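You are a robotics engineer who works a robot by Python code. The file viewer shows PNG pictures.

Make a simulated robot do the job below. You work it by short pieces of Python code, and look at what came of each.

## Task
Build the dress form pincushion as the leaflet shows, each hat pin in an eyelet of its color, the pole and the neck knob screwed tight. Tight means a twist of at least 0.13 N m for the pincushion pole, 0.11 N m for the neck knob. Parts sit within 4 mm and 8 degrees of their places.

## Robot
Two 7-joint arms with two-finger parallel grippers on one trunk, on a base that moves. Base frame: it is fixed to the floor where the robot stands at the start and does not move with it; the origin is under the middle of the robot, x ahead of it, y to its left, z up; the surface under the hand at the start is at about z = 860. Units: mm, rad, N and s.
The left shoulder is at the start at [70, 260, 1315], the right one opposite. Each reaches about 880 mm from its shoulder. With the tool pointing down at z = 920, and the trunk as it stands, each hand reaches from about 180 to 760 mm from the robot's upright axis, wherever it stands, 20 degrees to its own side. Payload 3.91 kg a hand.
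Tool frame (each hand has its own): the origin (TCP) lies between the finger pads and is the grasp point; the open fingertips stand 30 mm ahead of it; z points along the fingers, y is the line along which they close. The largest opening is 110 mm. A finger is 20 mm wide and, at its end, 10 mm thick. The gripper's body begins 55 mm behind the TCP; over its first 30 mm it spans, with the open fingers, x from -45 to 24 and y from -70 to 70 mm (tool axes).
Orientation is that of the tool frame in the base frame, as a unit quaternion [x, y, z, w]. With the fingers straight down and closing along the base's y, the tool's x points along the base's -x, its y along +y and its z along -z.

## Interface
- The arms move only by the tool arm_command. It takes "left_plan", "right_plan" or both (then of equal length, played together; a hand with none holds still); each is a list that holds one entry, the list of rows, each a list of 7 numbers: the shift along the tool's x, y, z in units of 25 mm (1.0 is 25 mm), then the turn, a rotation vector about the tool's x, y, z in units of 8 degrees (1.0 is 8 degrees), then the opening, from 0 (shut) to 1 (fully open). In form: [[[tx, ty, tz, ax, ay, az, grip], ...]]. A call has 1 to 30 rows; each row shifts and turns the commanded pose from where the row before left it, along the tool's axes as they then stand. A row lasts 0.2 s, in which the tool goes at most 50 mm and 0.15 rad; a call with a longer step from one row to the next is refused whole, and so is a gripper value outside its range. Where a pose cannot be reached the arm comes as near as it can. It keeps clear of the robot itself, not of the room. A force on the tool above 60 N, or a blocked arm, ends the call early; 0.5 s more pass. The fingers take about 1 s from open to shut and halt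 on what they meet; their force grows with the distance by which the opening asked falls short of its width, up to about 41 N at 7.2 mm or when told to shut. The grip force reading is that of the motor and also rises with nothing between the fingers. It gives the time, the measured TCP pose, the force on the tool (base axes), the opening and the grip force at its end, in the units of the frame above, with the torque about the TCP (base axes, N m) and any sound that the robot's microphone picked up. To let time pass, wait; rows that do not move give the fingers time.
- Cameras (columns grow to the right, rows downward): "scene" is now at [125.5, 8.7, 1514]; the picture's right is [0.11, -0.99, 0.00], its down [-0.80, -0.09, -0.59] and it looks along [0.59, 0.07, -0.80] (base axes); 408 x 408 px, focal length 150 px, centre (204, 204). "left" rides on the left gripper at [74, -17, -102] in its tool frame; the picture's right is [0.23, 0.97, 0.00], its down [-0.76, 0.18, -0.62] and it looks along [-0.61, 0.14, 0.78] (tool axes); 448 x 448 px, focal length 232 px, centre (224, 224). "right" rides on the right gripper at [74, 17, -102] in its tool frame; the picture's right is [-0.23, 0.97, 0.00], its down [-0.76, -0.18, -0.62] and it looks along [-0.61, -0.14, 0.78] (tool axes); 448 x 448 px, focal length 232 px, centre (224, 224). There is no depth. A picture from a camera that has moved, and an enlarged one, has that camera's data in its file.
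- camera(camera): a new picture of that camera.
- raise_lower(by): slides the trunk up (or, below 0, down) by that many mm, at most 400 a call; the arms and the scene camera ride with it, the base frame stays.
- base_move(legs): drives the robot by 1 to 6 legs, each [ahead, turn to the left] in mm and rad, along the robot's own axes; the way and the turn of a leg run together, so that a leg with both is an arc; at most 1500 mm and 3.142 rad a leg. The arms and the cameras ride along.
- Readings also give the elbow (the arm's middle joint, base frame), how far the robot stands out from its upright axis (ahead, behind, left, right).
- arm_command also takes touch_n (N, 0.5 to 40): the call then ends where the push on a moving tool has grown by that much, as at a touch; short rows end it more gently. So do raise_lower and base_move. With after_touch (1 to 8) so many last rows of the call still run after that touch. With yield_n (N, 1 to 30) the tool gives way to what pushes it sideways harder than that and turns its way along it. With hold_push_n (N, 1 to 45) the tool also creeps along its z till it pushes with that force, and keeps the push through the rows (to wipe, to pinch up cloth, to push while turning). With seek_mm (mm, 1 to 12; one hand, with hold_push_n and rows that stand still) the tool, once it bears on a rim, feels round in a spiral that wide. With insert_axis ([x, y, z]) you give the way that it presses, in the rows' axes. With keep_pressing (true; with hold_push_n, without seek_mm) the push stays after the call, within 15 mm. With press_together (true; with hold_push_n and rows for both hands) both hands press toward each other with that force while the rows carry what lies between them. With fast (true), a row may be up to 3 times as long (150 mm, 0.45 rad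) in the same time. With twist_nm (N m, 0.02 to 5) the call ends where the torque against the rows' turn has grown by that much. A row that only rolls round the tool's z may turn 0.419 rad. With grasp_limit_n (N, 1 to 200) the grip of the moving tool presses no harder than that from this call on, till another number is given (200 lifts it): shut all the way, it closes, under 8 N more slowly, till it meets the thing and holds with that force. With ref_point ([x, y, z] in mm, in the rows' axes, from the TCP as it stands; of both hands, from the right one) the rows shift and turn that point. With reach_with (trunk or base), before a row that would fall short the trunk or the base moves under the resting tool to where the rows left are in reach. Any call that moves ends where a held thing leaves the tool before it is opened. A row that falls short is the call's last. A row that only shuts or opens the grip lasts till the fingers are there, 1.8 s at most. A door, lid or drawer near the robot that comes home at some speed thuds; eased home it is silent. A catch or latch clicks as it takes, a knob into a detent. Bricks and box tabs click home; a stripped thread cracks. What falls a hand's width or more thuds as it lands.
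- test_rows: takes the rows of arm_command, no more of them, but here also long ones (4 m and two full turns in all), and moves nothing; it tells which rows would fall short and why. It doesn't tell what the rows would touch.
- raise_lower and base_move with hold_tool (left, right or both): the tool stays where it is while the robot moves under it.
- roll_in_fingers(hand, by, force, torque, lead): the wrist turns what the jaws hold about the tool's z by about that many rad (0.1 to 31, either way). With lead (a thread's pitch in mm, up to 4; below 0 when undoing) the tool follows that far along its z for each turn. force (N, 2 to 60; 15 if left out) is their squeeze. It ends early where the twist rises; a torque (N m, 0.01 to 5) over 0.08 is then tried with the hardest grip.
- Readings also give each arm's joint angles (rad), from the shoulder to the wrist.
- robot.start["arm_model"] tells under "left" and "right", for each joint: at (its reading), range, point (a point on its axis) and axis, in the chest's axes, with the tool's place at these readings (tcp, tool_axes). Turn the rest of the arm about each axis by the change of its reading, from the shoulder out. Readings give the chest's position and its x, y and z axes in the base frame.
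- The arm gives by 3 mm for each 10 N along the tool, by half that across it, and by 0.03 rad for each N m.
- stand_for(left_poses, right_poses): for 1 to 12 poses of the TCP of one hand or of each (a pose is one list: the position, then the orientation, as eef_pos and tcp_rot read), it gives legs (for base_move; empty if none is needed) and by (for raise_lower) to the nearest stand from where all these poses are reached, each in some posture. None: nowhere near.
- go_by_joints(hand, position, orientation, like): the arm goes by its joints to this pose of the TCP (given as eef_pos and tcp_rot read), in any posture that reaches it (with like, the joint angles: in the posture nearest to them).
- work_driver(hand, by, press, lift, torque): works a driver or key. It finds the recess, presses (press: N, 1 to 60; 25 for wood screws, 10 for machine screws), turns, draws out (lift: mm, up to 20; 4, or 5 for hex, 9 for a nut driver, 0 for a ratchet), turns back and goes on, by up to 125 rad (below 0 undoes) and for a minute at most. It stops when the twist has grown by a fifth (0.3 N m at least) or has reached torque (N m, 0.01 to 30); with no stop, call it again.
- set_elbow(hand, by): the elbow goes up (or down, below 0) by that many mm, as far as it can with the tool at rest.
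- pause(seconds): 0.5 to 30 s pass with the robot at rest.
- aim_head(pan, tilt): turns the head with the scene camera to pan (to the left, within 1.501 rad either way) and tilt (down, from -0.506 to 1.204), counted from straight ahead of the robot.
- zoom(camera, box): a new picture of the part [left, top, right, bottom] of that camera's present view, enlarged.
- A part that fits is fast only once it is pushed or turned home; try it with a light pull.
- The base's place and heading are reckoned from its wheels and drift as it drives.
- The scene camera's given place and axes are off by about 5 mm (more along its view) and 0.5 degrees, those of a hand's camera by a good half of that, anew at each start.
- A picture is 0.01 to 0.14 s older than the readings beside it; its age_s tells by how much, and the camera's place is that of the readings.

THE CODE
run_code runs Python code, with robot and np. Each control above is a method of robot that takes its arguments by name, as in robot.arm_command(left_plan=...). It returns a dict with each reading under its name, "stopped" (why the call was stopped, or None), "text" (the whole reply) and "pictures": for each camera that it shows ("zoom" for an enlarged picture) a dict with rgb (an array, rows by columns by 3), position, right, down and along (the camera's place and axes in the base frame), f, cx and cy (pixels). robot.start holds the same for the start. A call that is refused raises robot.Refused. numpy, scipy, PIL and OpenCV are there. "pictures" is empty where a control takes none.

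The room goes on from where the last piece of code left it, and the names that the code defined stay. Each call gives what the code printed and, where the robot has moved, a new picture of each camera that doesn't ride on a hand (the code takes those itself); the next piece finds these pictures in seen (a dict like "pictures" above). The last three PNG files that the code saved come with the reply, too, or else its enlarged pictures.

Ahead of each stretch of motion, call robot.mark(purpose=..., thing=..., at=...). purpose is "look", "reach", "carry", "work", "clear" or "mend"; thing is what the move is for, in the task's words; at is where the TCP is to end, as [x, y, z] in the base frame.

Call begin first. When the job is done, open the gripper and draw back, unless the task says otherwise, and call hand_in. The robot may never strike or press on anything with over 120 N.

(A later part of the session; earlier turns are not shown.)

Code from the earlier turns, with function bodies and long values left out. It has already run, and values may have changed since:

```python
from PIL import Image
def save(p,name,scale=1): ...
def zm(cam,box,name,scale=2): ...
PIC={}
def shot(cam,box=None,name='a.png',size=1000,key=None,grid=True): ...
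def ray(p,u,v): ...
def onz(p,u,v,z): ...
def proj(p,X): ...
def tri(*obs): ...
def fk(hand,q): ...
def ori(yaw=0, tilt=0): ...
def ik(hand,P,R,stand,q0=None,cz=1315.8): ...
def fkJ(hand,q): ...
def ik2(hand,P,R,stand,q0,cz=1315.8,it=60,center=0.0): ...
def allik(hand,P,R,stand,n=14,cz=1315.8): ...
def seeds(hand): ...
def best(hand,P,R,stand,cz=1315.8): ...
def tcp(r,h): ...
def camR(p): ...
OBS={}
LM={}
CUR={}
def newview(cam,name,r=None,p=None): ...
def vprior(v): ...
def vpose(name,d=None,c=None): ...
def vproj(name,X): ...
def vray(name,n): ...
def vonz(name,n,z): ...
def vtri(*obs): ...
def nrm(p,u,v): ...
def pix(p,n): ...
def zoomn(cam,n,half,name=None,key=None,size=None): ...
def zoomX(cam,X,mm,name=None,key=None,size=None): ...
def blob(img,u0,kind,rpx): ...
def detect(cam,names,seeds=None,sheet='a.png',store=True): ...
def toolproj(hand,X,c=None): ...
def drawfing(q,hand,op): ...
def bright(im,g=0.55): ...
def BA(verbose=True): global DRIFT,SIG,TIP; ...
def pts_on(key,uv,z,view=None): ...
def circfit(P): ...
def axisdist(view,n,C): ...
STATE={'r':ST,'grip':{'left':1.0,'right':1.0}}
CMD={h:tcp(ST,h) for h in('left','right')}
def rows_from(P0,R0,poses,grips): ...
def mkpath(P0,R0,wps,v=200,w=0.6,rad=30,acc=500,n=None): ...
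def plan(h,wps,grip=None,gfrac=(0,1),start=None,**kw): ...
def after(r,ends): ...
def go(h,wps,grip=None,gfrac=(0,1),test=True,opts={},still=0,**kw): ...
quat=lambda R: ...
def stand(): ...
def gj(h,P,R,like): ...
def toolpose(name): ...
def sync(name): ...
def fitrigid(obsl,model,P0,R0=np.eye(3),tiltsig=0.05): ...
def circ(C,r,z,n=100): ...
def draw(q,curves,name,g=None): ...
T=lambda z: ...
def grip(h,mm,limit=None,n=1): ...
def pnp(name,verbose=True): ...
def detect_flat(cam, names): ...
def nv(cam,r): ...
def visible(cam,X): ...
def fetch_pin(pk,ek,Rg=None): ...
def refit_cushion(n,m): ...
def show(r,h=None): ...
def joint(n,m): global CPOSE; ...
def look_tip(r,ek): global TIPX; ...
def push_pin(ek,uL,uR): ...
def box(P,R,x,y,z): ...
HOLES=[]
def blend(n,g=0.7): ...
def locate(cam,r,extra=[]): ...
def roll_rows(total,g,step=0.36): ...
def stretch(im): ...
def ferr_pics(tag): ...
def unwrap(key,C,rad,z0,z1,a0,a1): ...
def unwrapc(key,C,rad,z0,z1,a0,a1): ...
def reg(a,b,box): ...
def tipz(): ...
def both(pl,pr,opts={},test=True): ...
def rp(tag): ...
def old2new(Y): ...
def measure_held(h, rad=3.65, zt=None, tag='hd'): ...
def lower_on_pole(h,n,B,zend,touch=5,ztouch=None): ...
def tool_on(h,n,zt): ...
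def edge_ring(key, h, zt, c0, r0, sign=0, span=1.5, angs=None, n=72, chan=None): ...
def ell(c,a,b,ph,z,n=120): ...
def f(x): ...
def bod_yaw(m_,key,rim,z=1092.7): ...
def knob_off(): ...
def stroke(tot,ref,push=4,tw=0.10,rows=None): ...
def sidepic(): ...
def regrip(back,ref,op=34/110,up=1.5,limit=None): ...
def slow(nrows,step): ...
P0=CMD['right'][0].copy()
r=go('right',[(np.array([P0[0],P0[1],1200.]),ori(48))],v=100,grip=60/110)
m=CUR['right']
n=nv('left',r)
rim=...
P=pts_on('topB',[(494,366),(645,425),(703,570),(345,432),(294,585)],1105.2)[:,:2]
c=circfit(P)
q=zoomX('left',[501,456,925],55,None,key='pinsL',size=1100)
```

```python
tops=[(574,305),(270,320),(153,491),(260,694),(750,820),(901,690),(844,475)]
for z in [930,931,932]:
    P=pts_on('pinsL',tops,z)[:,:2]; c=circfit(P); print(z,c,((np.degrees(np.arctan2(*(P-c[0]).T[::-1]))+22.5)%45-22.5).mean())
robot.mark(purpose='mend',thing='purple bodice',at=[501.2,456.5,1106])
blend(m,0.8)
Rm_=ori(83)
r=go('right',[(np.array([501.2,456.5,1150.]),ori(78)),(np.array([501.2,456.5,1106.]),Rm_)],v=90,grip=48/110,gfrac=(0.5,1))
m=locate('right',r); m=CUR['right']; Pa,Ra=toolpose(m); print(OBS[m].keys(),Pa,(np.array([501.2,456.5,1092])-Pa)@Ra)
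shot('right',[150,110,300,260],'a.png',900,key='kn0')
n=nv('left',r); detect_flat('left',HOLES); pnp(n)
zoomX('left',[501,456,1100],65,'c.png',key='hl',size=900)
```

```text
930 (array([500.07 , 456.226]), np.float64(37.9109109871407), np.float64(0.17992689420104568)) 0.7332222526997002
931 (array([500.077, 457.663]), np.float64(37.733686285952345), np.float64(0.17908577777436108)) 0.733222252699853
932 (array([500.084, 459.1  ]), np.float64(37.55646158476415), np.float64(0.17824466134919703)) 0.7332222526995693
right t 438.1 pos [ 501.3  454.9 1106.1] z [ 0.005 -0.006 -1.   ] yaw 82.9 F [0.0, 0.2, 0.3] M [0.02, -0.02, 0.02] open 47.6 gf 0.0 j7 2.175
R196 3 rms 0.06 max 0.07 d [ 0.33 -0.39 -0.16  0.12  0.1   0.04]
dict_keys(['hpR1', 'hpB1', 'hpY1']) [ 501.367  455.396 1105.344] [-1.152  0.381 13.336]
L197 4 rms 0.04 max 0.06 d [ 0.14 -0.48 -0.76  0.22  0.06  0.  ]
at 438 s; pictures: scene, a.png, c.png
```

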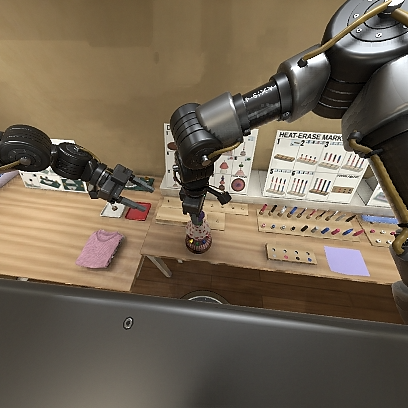

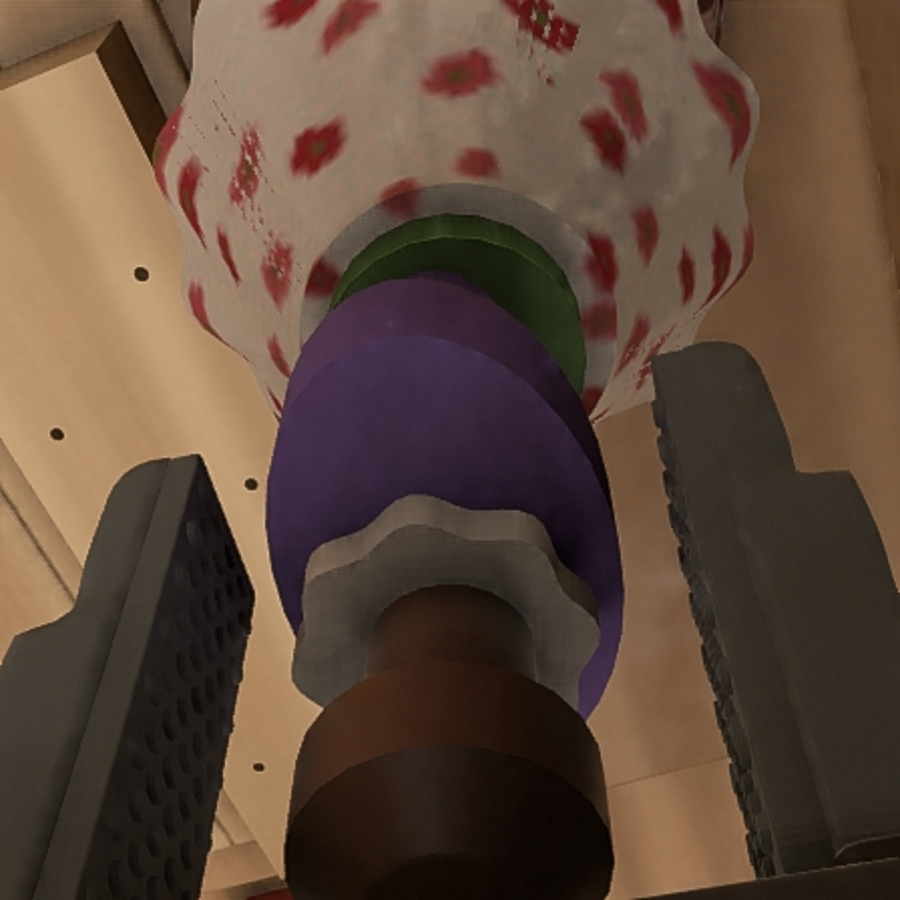

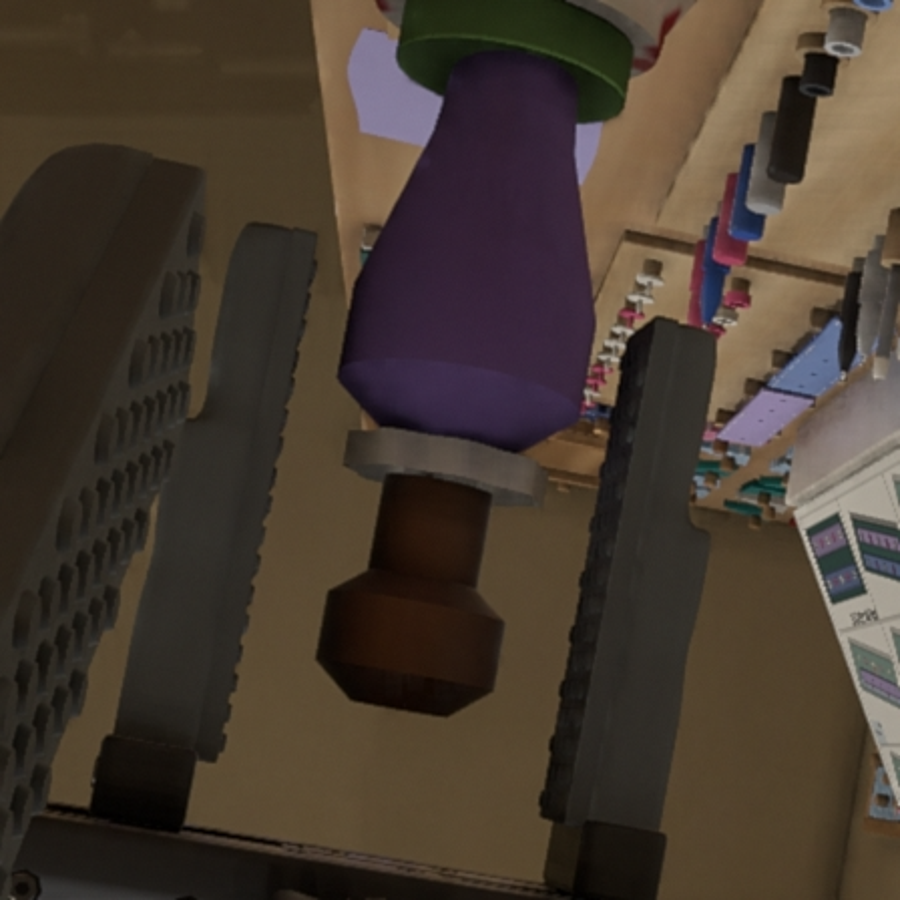

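```python
def refpics(tag):
    zoomX('left',[501.2,456.5,1124],20,None,key='kL'+tag,size=700)
    zoomX('left',[501,456.4,938],20,None,key='fL'+tag,size=700)
    zoomX('left',[501,456.4,1010],70,None,key='sL'+tag,size=700)
refpics('0')
r=grip('right',0,limit=15)
r=robot.arm_command(right_plan=[slow(11,-0.012)],twist_nm=0.09,ref_point=[-1.0,0.2,0])
after(r,{'right':(None,0.0)}); show(r,'right'); print(r['stopped'])
n=nv('left',r); detect_flat('left',HOLES); pnp(n)
refpics('1')
Image.fromarray(np.vstack([np.hstack([bright(PIC[k+t]['rgb'],0.5) for t in '01']) for k in ['kL','fL']])).save('a.png')
Image.fromarray(np.hstack([bright(PIC['sL'+t]['rgb'],0.6) for t in '01'])).save('b.png')
m=locate('right',r); m=CUR['right']
shot('right',[150,110,300,260],'c.png',900,key='kn1')
```

```text
right t 439.8 pos [ 502.3  455.7 1105.4] z [-0.001 -0.008 -1.   ] yaw 82.9 F [-1.3, -0.4, 1.4] M [0.05, -0.01, 0.02] open 35.1 gf 11.7 j7 2.169
right t 440.6 pos [ 502.3  455.6 1105.4] z [ 0.001 -0.007 -1.   ] yaw 83.2 F [-0.3, -0.8, 0.0] M [0.02, 0.06, 0.05] open 35.1 gf 12.4 j7 2.164
>> stopped in row 2 (right hand): the torque grew by the amount asked; the commanded pose is now the measured one
stopped in row 2 (right hand): the torque grew by the amount asked; the commanded pose is now the measured one
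L198 4 rms 0.04 max 0.05 d [ 0.15 -0.43 -0.75  0.24  0.05  0.01]
R199 3 rms 0.04 max 0.05 d [ 0.38 -0.46 -0.11  0.14  0.11  0.07]
at 441 s; pictures: scene, a.png, b.png, c.png
```

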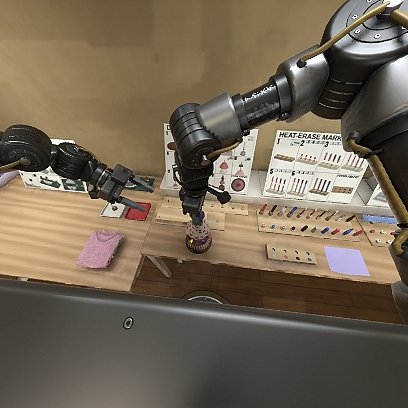

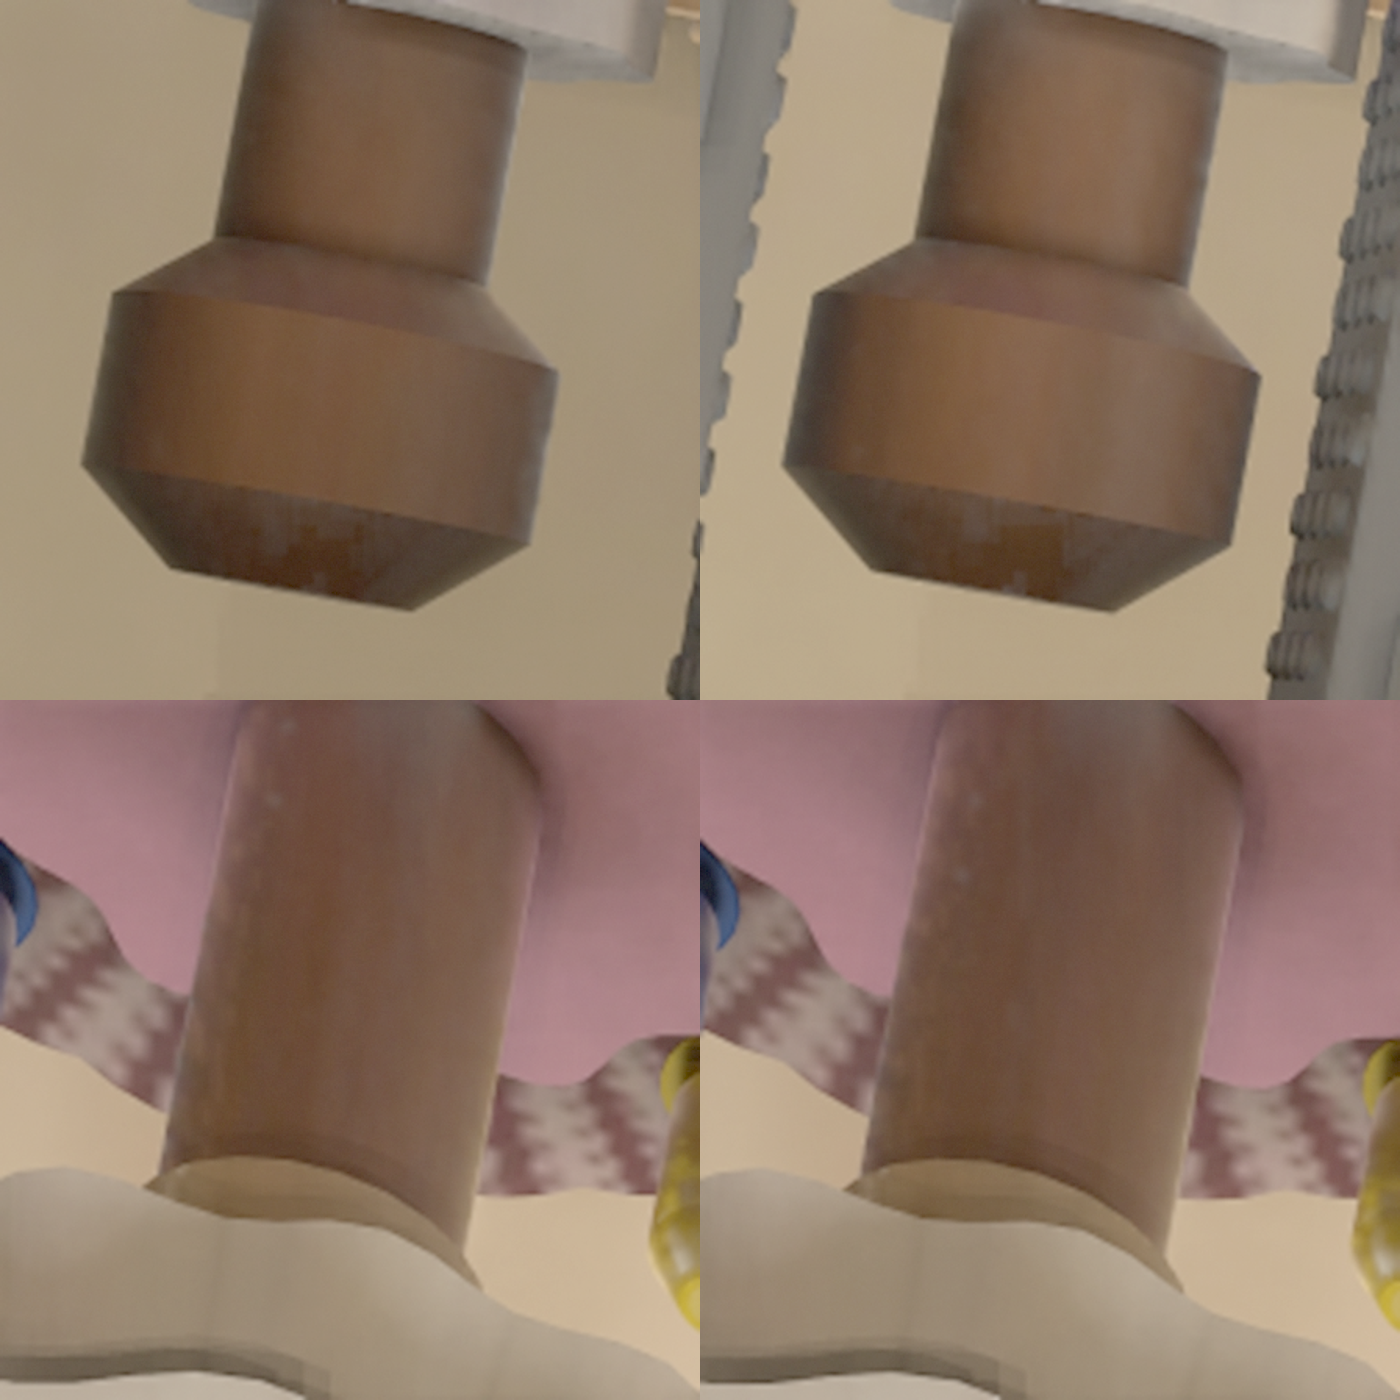

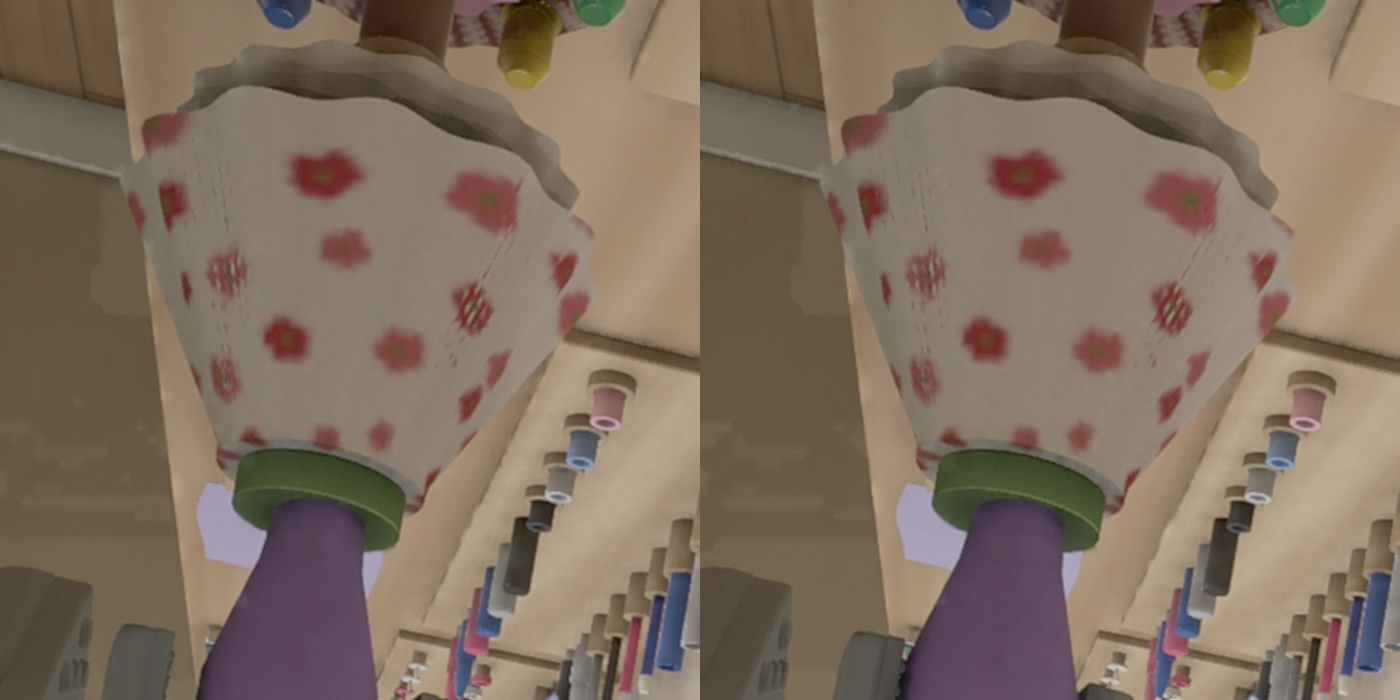

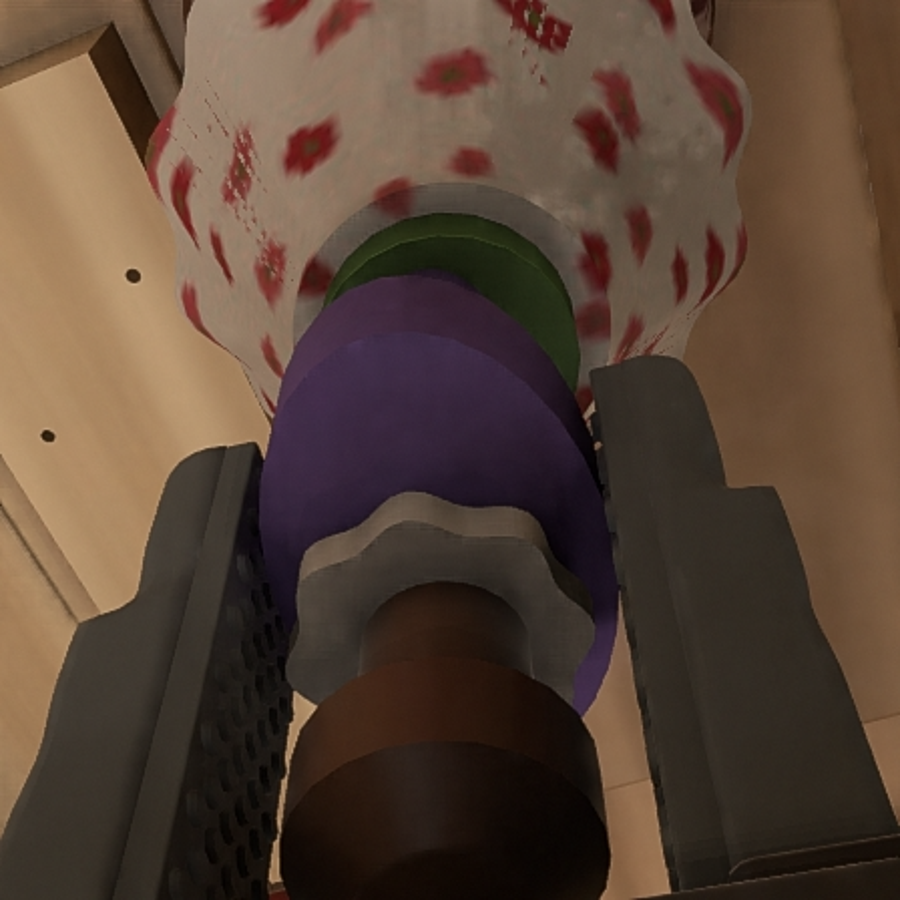

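```python
zoomX('scene',[501,456,1000],130,None,key='fin0',size=900)
r=robot.arm_command(right_plan=[[[0,0,0,0,0,0,0.0]]+slow(14,-0.018)],twist_nm=0.16,ref_point=[-1.0,0.0,0],hold_push_n=7,grasp_limit_n=22)
after(r,{'right':(None,0.0)}); show(r,'right'); print(r['stopped'])
print([l for l in r['text'].split('\n') if not l.startswith(('left','right','trunk','robot','stands','chest','head'))])
n=nv('left',r); detect_flat('left',HOLES); pnp(n)
refpics('2')
Image.fromarray(np.hstack([bright(PIC['sL'+t]['rgb'],0.6) for t in '12'])).save('b.png')
zoomX('scene',[501,456,1000],130,None,key='fin1',size=900)
Image.fromarray(np.hstack([bright(PIC['fin'+t]['rgb'],0.6) for t in '01'])).save('a.png')
m=locate('right',r); m=CUR['right']
shot('right',[150,110,300,260],'c.png',900,key='kn2')
```

```text
right t 441.8 pos [ 502.3  456.  1105.4] z [ 0.001 -0.007 -1.   ] yaw 84.0 F [0.7, -1.1, -0.2] M [-0.07, 0.07, -0.07] open 34.6 gf 19.8 j7 2.15
>> stopped in row 4 (right hand): the torque grew by the amount asked; the commanded pose is now the measured one
stopped in row 4 (right hand): the torque grew by the amount asked; the commanded pose is now the measured one
['time: 441.8', 'stopped in row 4 (right hand): the torque grew by the amount asked; the commanded pose is now the measured one']
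L200 4 rms 0.05 max 0.07 d [ 0.4  -0.28 -0.2   0.19  0.06  0.06]
R201 3 rms 0.04 max 0.06 d [ 0.24  0.01 -0.01 -0.01  0.08  0.  ]
at 442 s; pictures: scene, b.png, a.png, c.png
```

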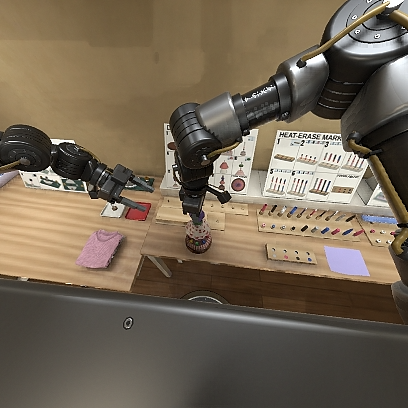

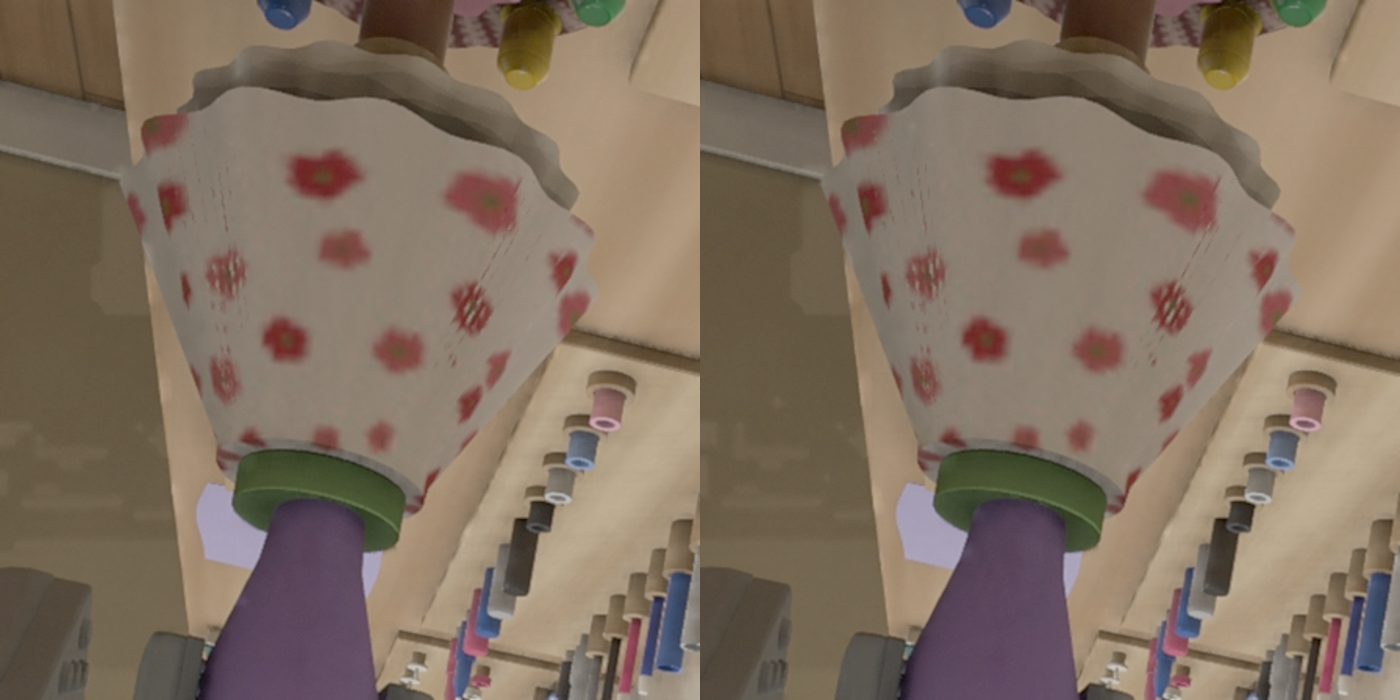

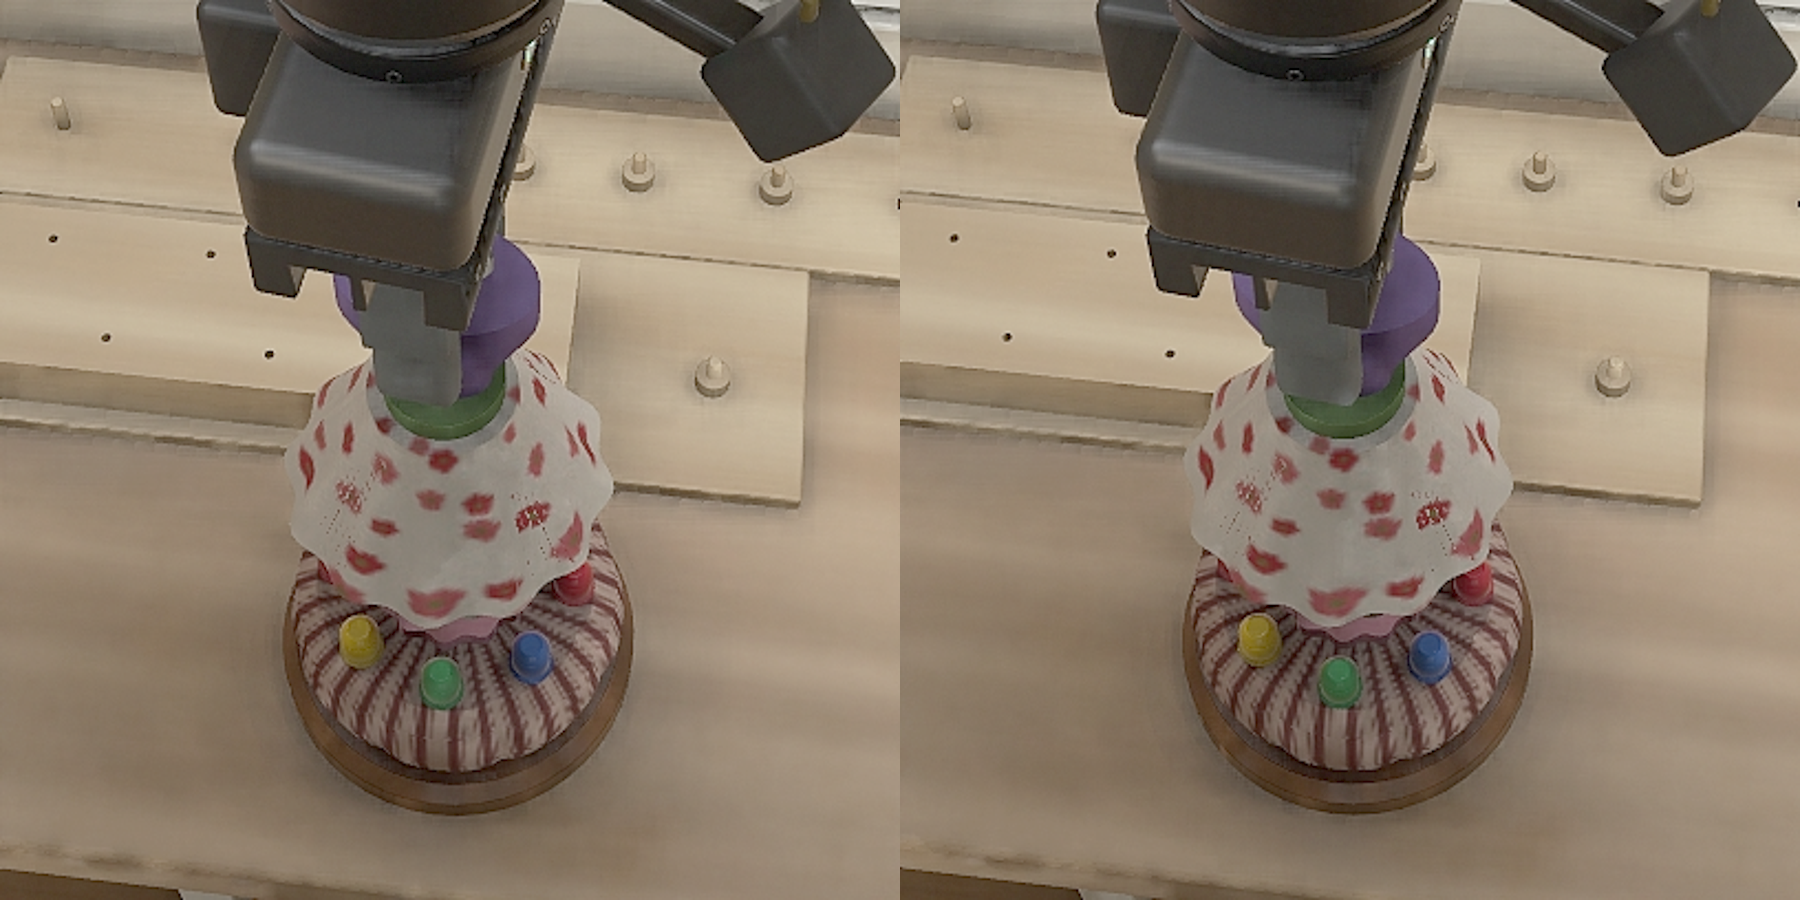

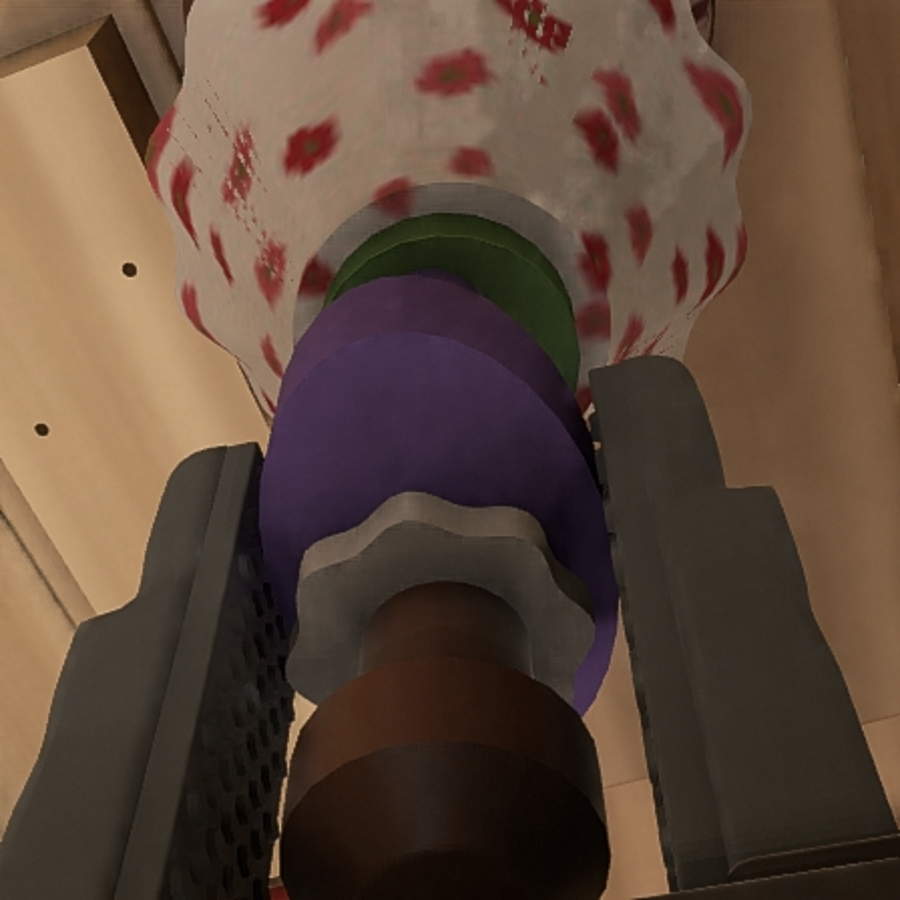

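```python
robot.mark(purpose='mend',thing='neck knob',at=[501.2,456.5,1149])
r=grip('right',44)
r=go('right',[(np.array([501.2,456.3,1149.]),ori(84))],v=80,grip=36/110,gfrac=(0.7,1))
m=locate('right',r); m=CUR['right']; Pa,Ra=toolpose(m); print(OBS[m].keys(),Pa,(np.array([501.15,456.5,1137.5])-Pa)@Ra)
shot('right',[170,130,280,240],'a.png',900,key='kn0')
zt_=Pa[2]-1137.5
c=(np.array([501.15,456.5,1137.5])-Pa)@Ra
print(zt_,edge_ring('kn0','right',zt_,c[:2],7,span=1.5))
n=sidepic()
```

```text
right t 442.8 pos [ 501.5  455.9 1105.6] z [ 0.001 -0.007 -1.   ] yaw 84.0 F [-0.1, 0.4, 0.0] M [0.0, 0.0, 0.01] open 44.5 gf 0.1 j7 2.149
right t 444.1 pos [ 500.6  455.9 1148.8] z [ 0.     0.003 -1.   ] yaw 84.0 F [-0.3, 0.3, -0.6] M [-0.02, 0.01, -0.02] open 35.6 gf 0.2 j7 2.145
R202 4 rms 0.05 max 0.06 d [-0.12 -0.34  0.01  0.08 -0.07  0.1 ]
dict_keys(['hpR1', 'hpG2', 'hpB1', 'hpY1']) [ 500.213  456.412 1147.646] [-0.161 -0.937 10.145]
10.14634988717421 (array([-0.94 , -0.678,  7.008]), np.float64(1.0))
at 444 s; pictures: scene, a.png, c.png
```

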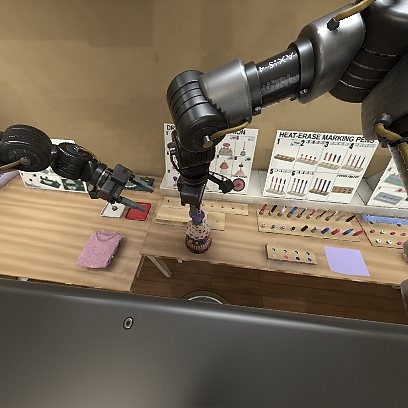

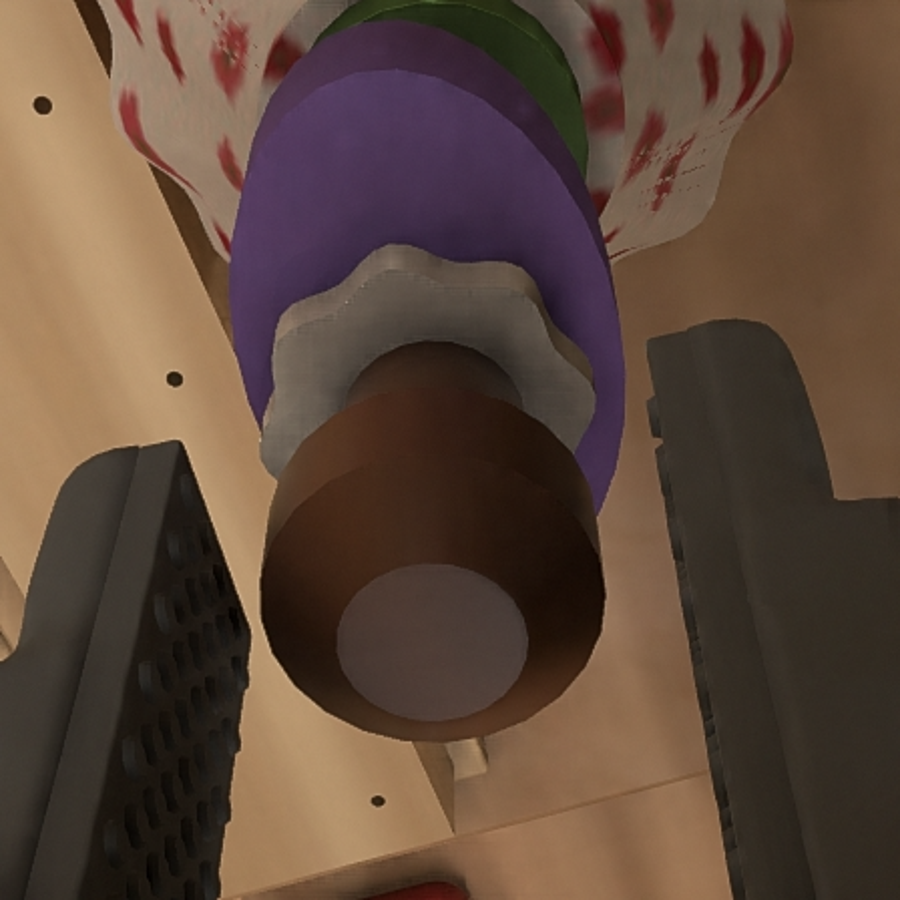

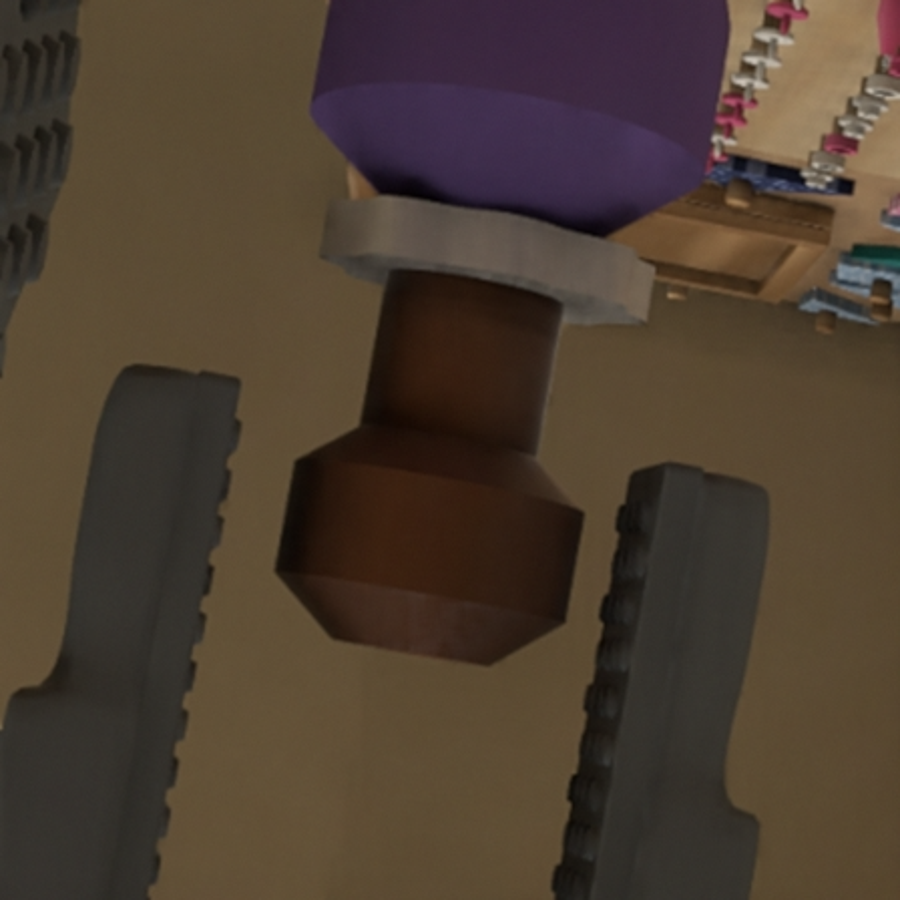

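```python
r=grip('right',0,limit=30)
r=stroke(0,[-0.9,-0.3],push=8,tw=0.27,rows=slow(3,0.0)+slow(8,-0.05))
n=nv('left',r); detect_flat('left',HOLES); pnp(n)
refpics('3')
Image.fromarray(np.hstack([bright(PIC['sL'+t]['rgb'],0.6) for t in '23'])).save('b.png')
zoomX('scene',[501,456,1000],130,None,key='fin2',size=900)
Image.fromarray(np.hstack([bright(PIC['fin'+t]['rgb'],0.6) for t in '12'])).save('a.png')
nv('right',r); shot('right',[170,130,280,240],'c.png',900,key='kn0')
```

```text
right t 445.4 pos [ 500.8  457.2 1148.3] z [-0.001  0.001 -1.   ] yaw 84.0 F [-0.5, 0.5, 0.8] M [0.05, 0.01, -0.03] open 24.9 gf 24.9 j7 2.142
right t 448.4 pos [ 500.8  457.1 1148.3] z [-0.003  0.002 -1.   ] yaw 106.4 F [-0.6, 0.5, 7.8] M [-0.03, 0.01, -0.1] open 24.9 gf 24.3 j7 1.756
None
["right joints allow a turn about the tool's z of: [1.222, -3.665]"]
L204 4 rms 0.05 max 0.07 d [ 0.37 -0.25 -0.18  0.17  0.07  0.07]
at 448 s; pictures: scene, b.png, a.png, c.png
```

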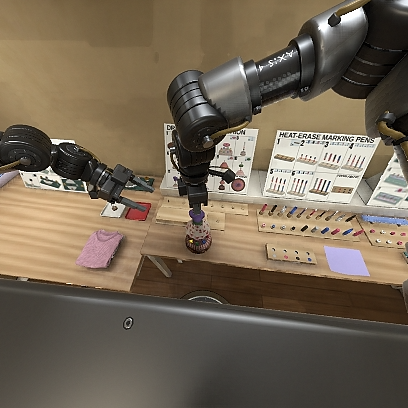

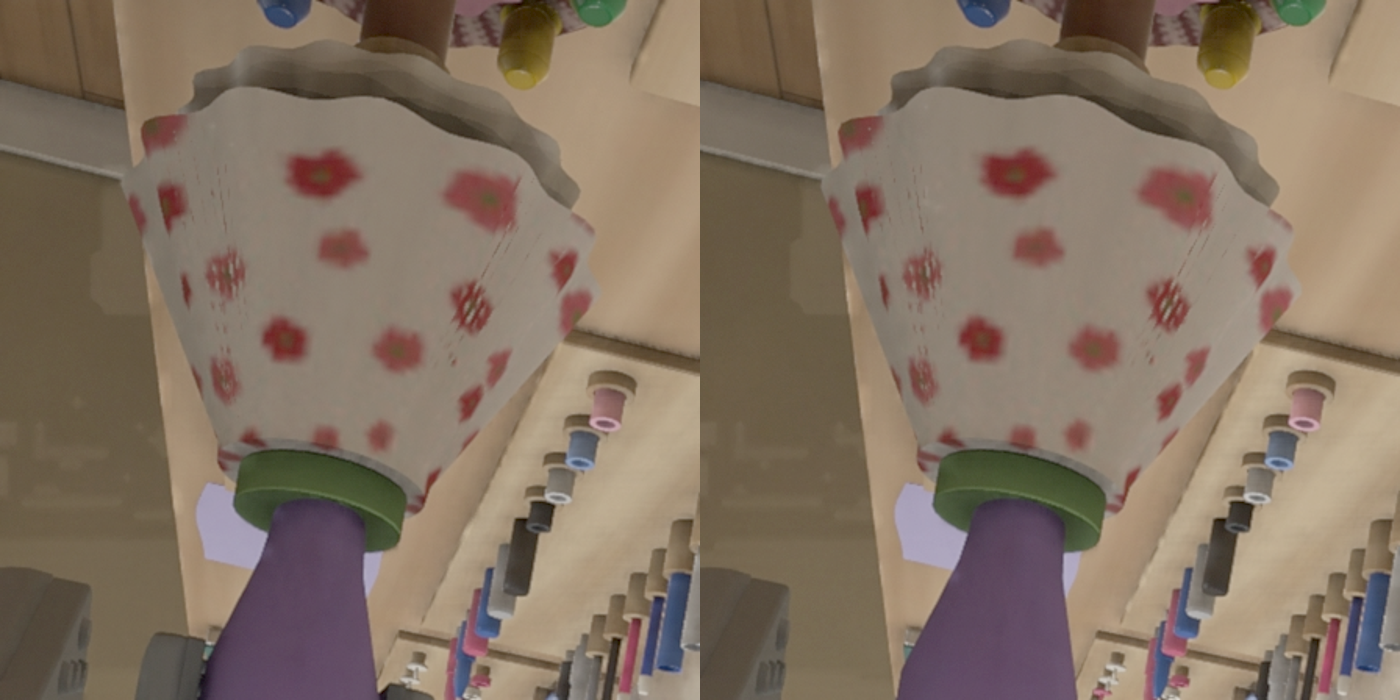

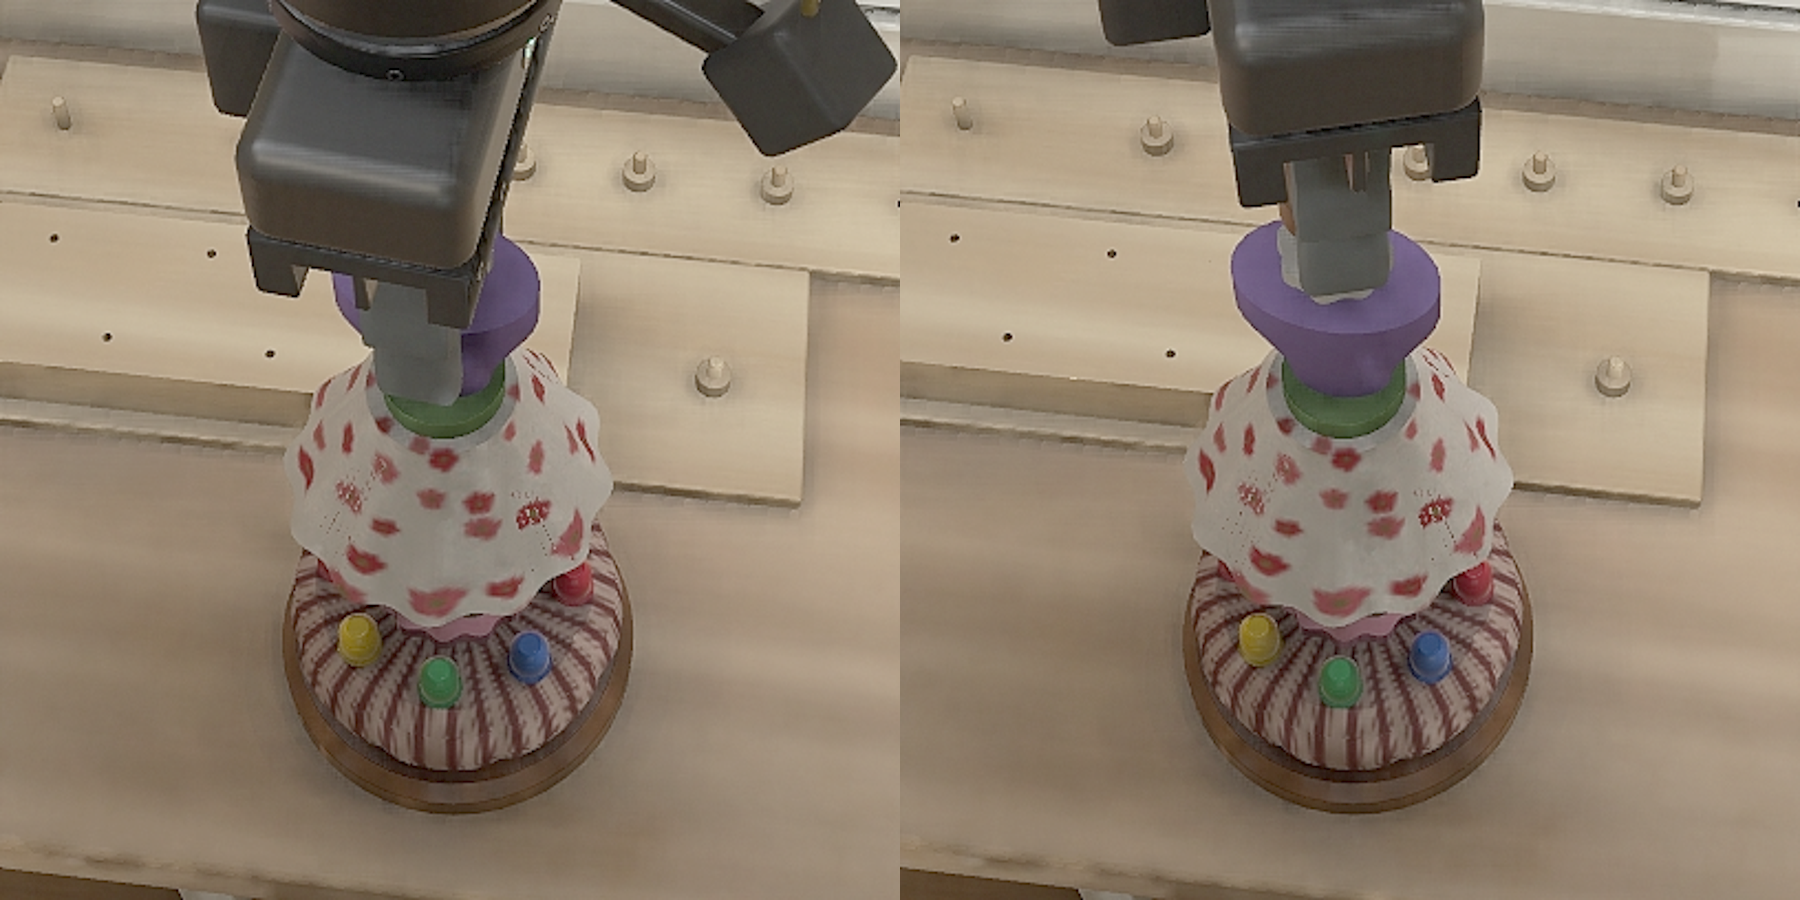

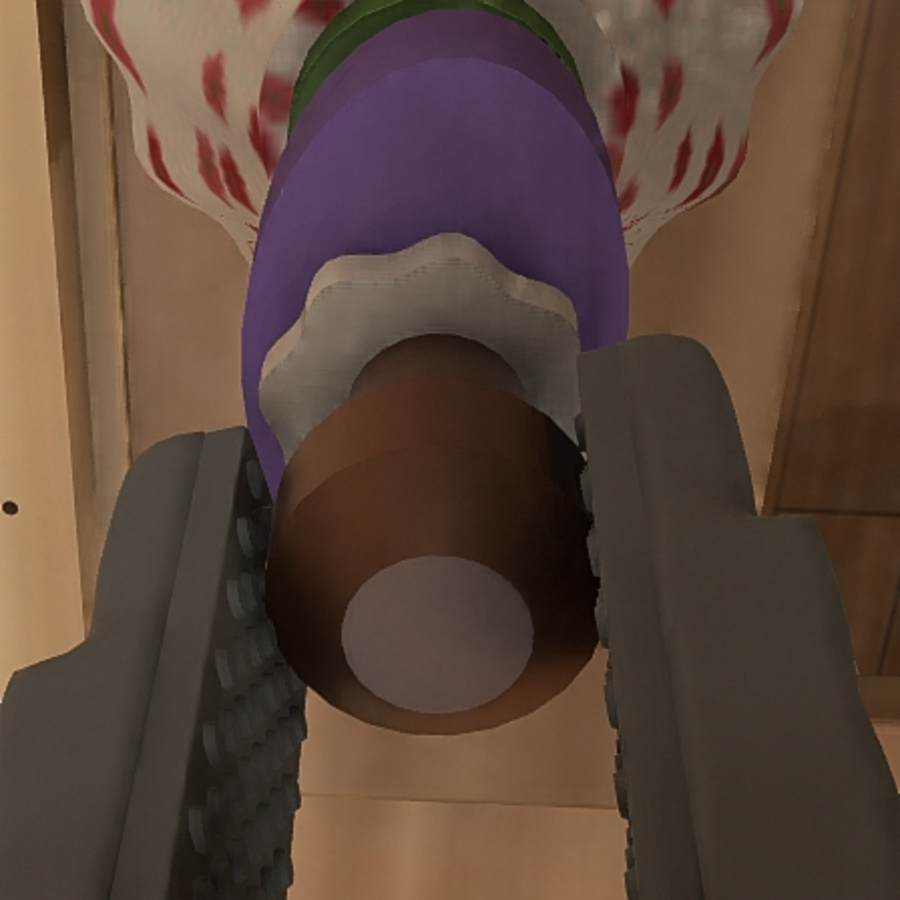

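```python
r=stroke(-3.2,[-0.4,-0.1],push=4,tw=0.27)
r=grip('right',46)
m=locate('right',r); m=CUR['right']; print(OBS[m].keys())
n=nv('left',r); detect_flat('left',HOLES); pnp(n)
refpics('4')
Image.fromarray(np.hstack([bright(PIC['sL'+t]['rgb'],0.6) for t in '34'])).save('b.png')
shot('right',[170,130,280,240],'c.png',900,key='kn0'); PIC['kn0']['view']=m
```

```text
right t 451.0 pos [ 500.7  457.5 1148.8] z [ 0.  0. -1.] yaw -69.9 F [-0.8, -1.7, 5.5] M [0.02, 0.03, -0.04] open 24.9 gf 24.9 j7 -1.351
None
["right joints allow a turn about the tool's z of: [4.538, -1.222]"]
right t 451.9 pos [ 501.9  457.5 1148.9] z [ 0.  0. -1.] yaw -69.9 F [0.5, 0.2, -0.8] M [0.02, -0.02, 0.01] open 45.9 gf 0.1 j7 -1.351
R206 5 rms 0.06 max 0.10 d [ 0.02  0.21  0.38 -0.14  0.05 -0.08]
dict_keys(['hpR1', 'hpG1', 'hpB1', 'hpY1', 'hpB2'])
L207 4 rms 0.05 max 0.06 d [ 0.33 -0.29 -0.24  0.18  0.07  0.06]
at 452 s; pictures: scene, b.png, c.png
```

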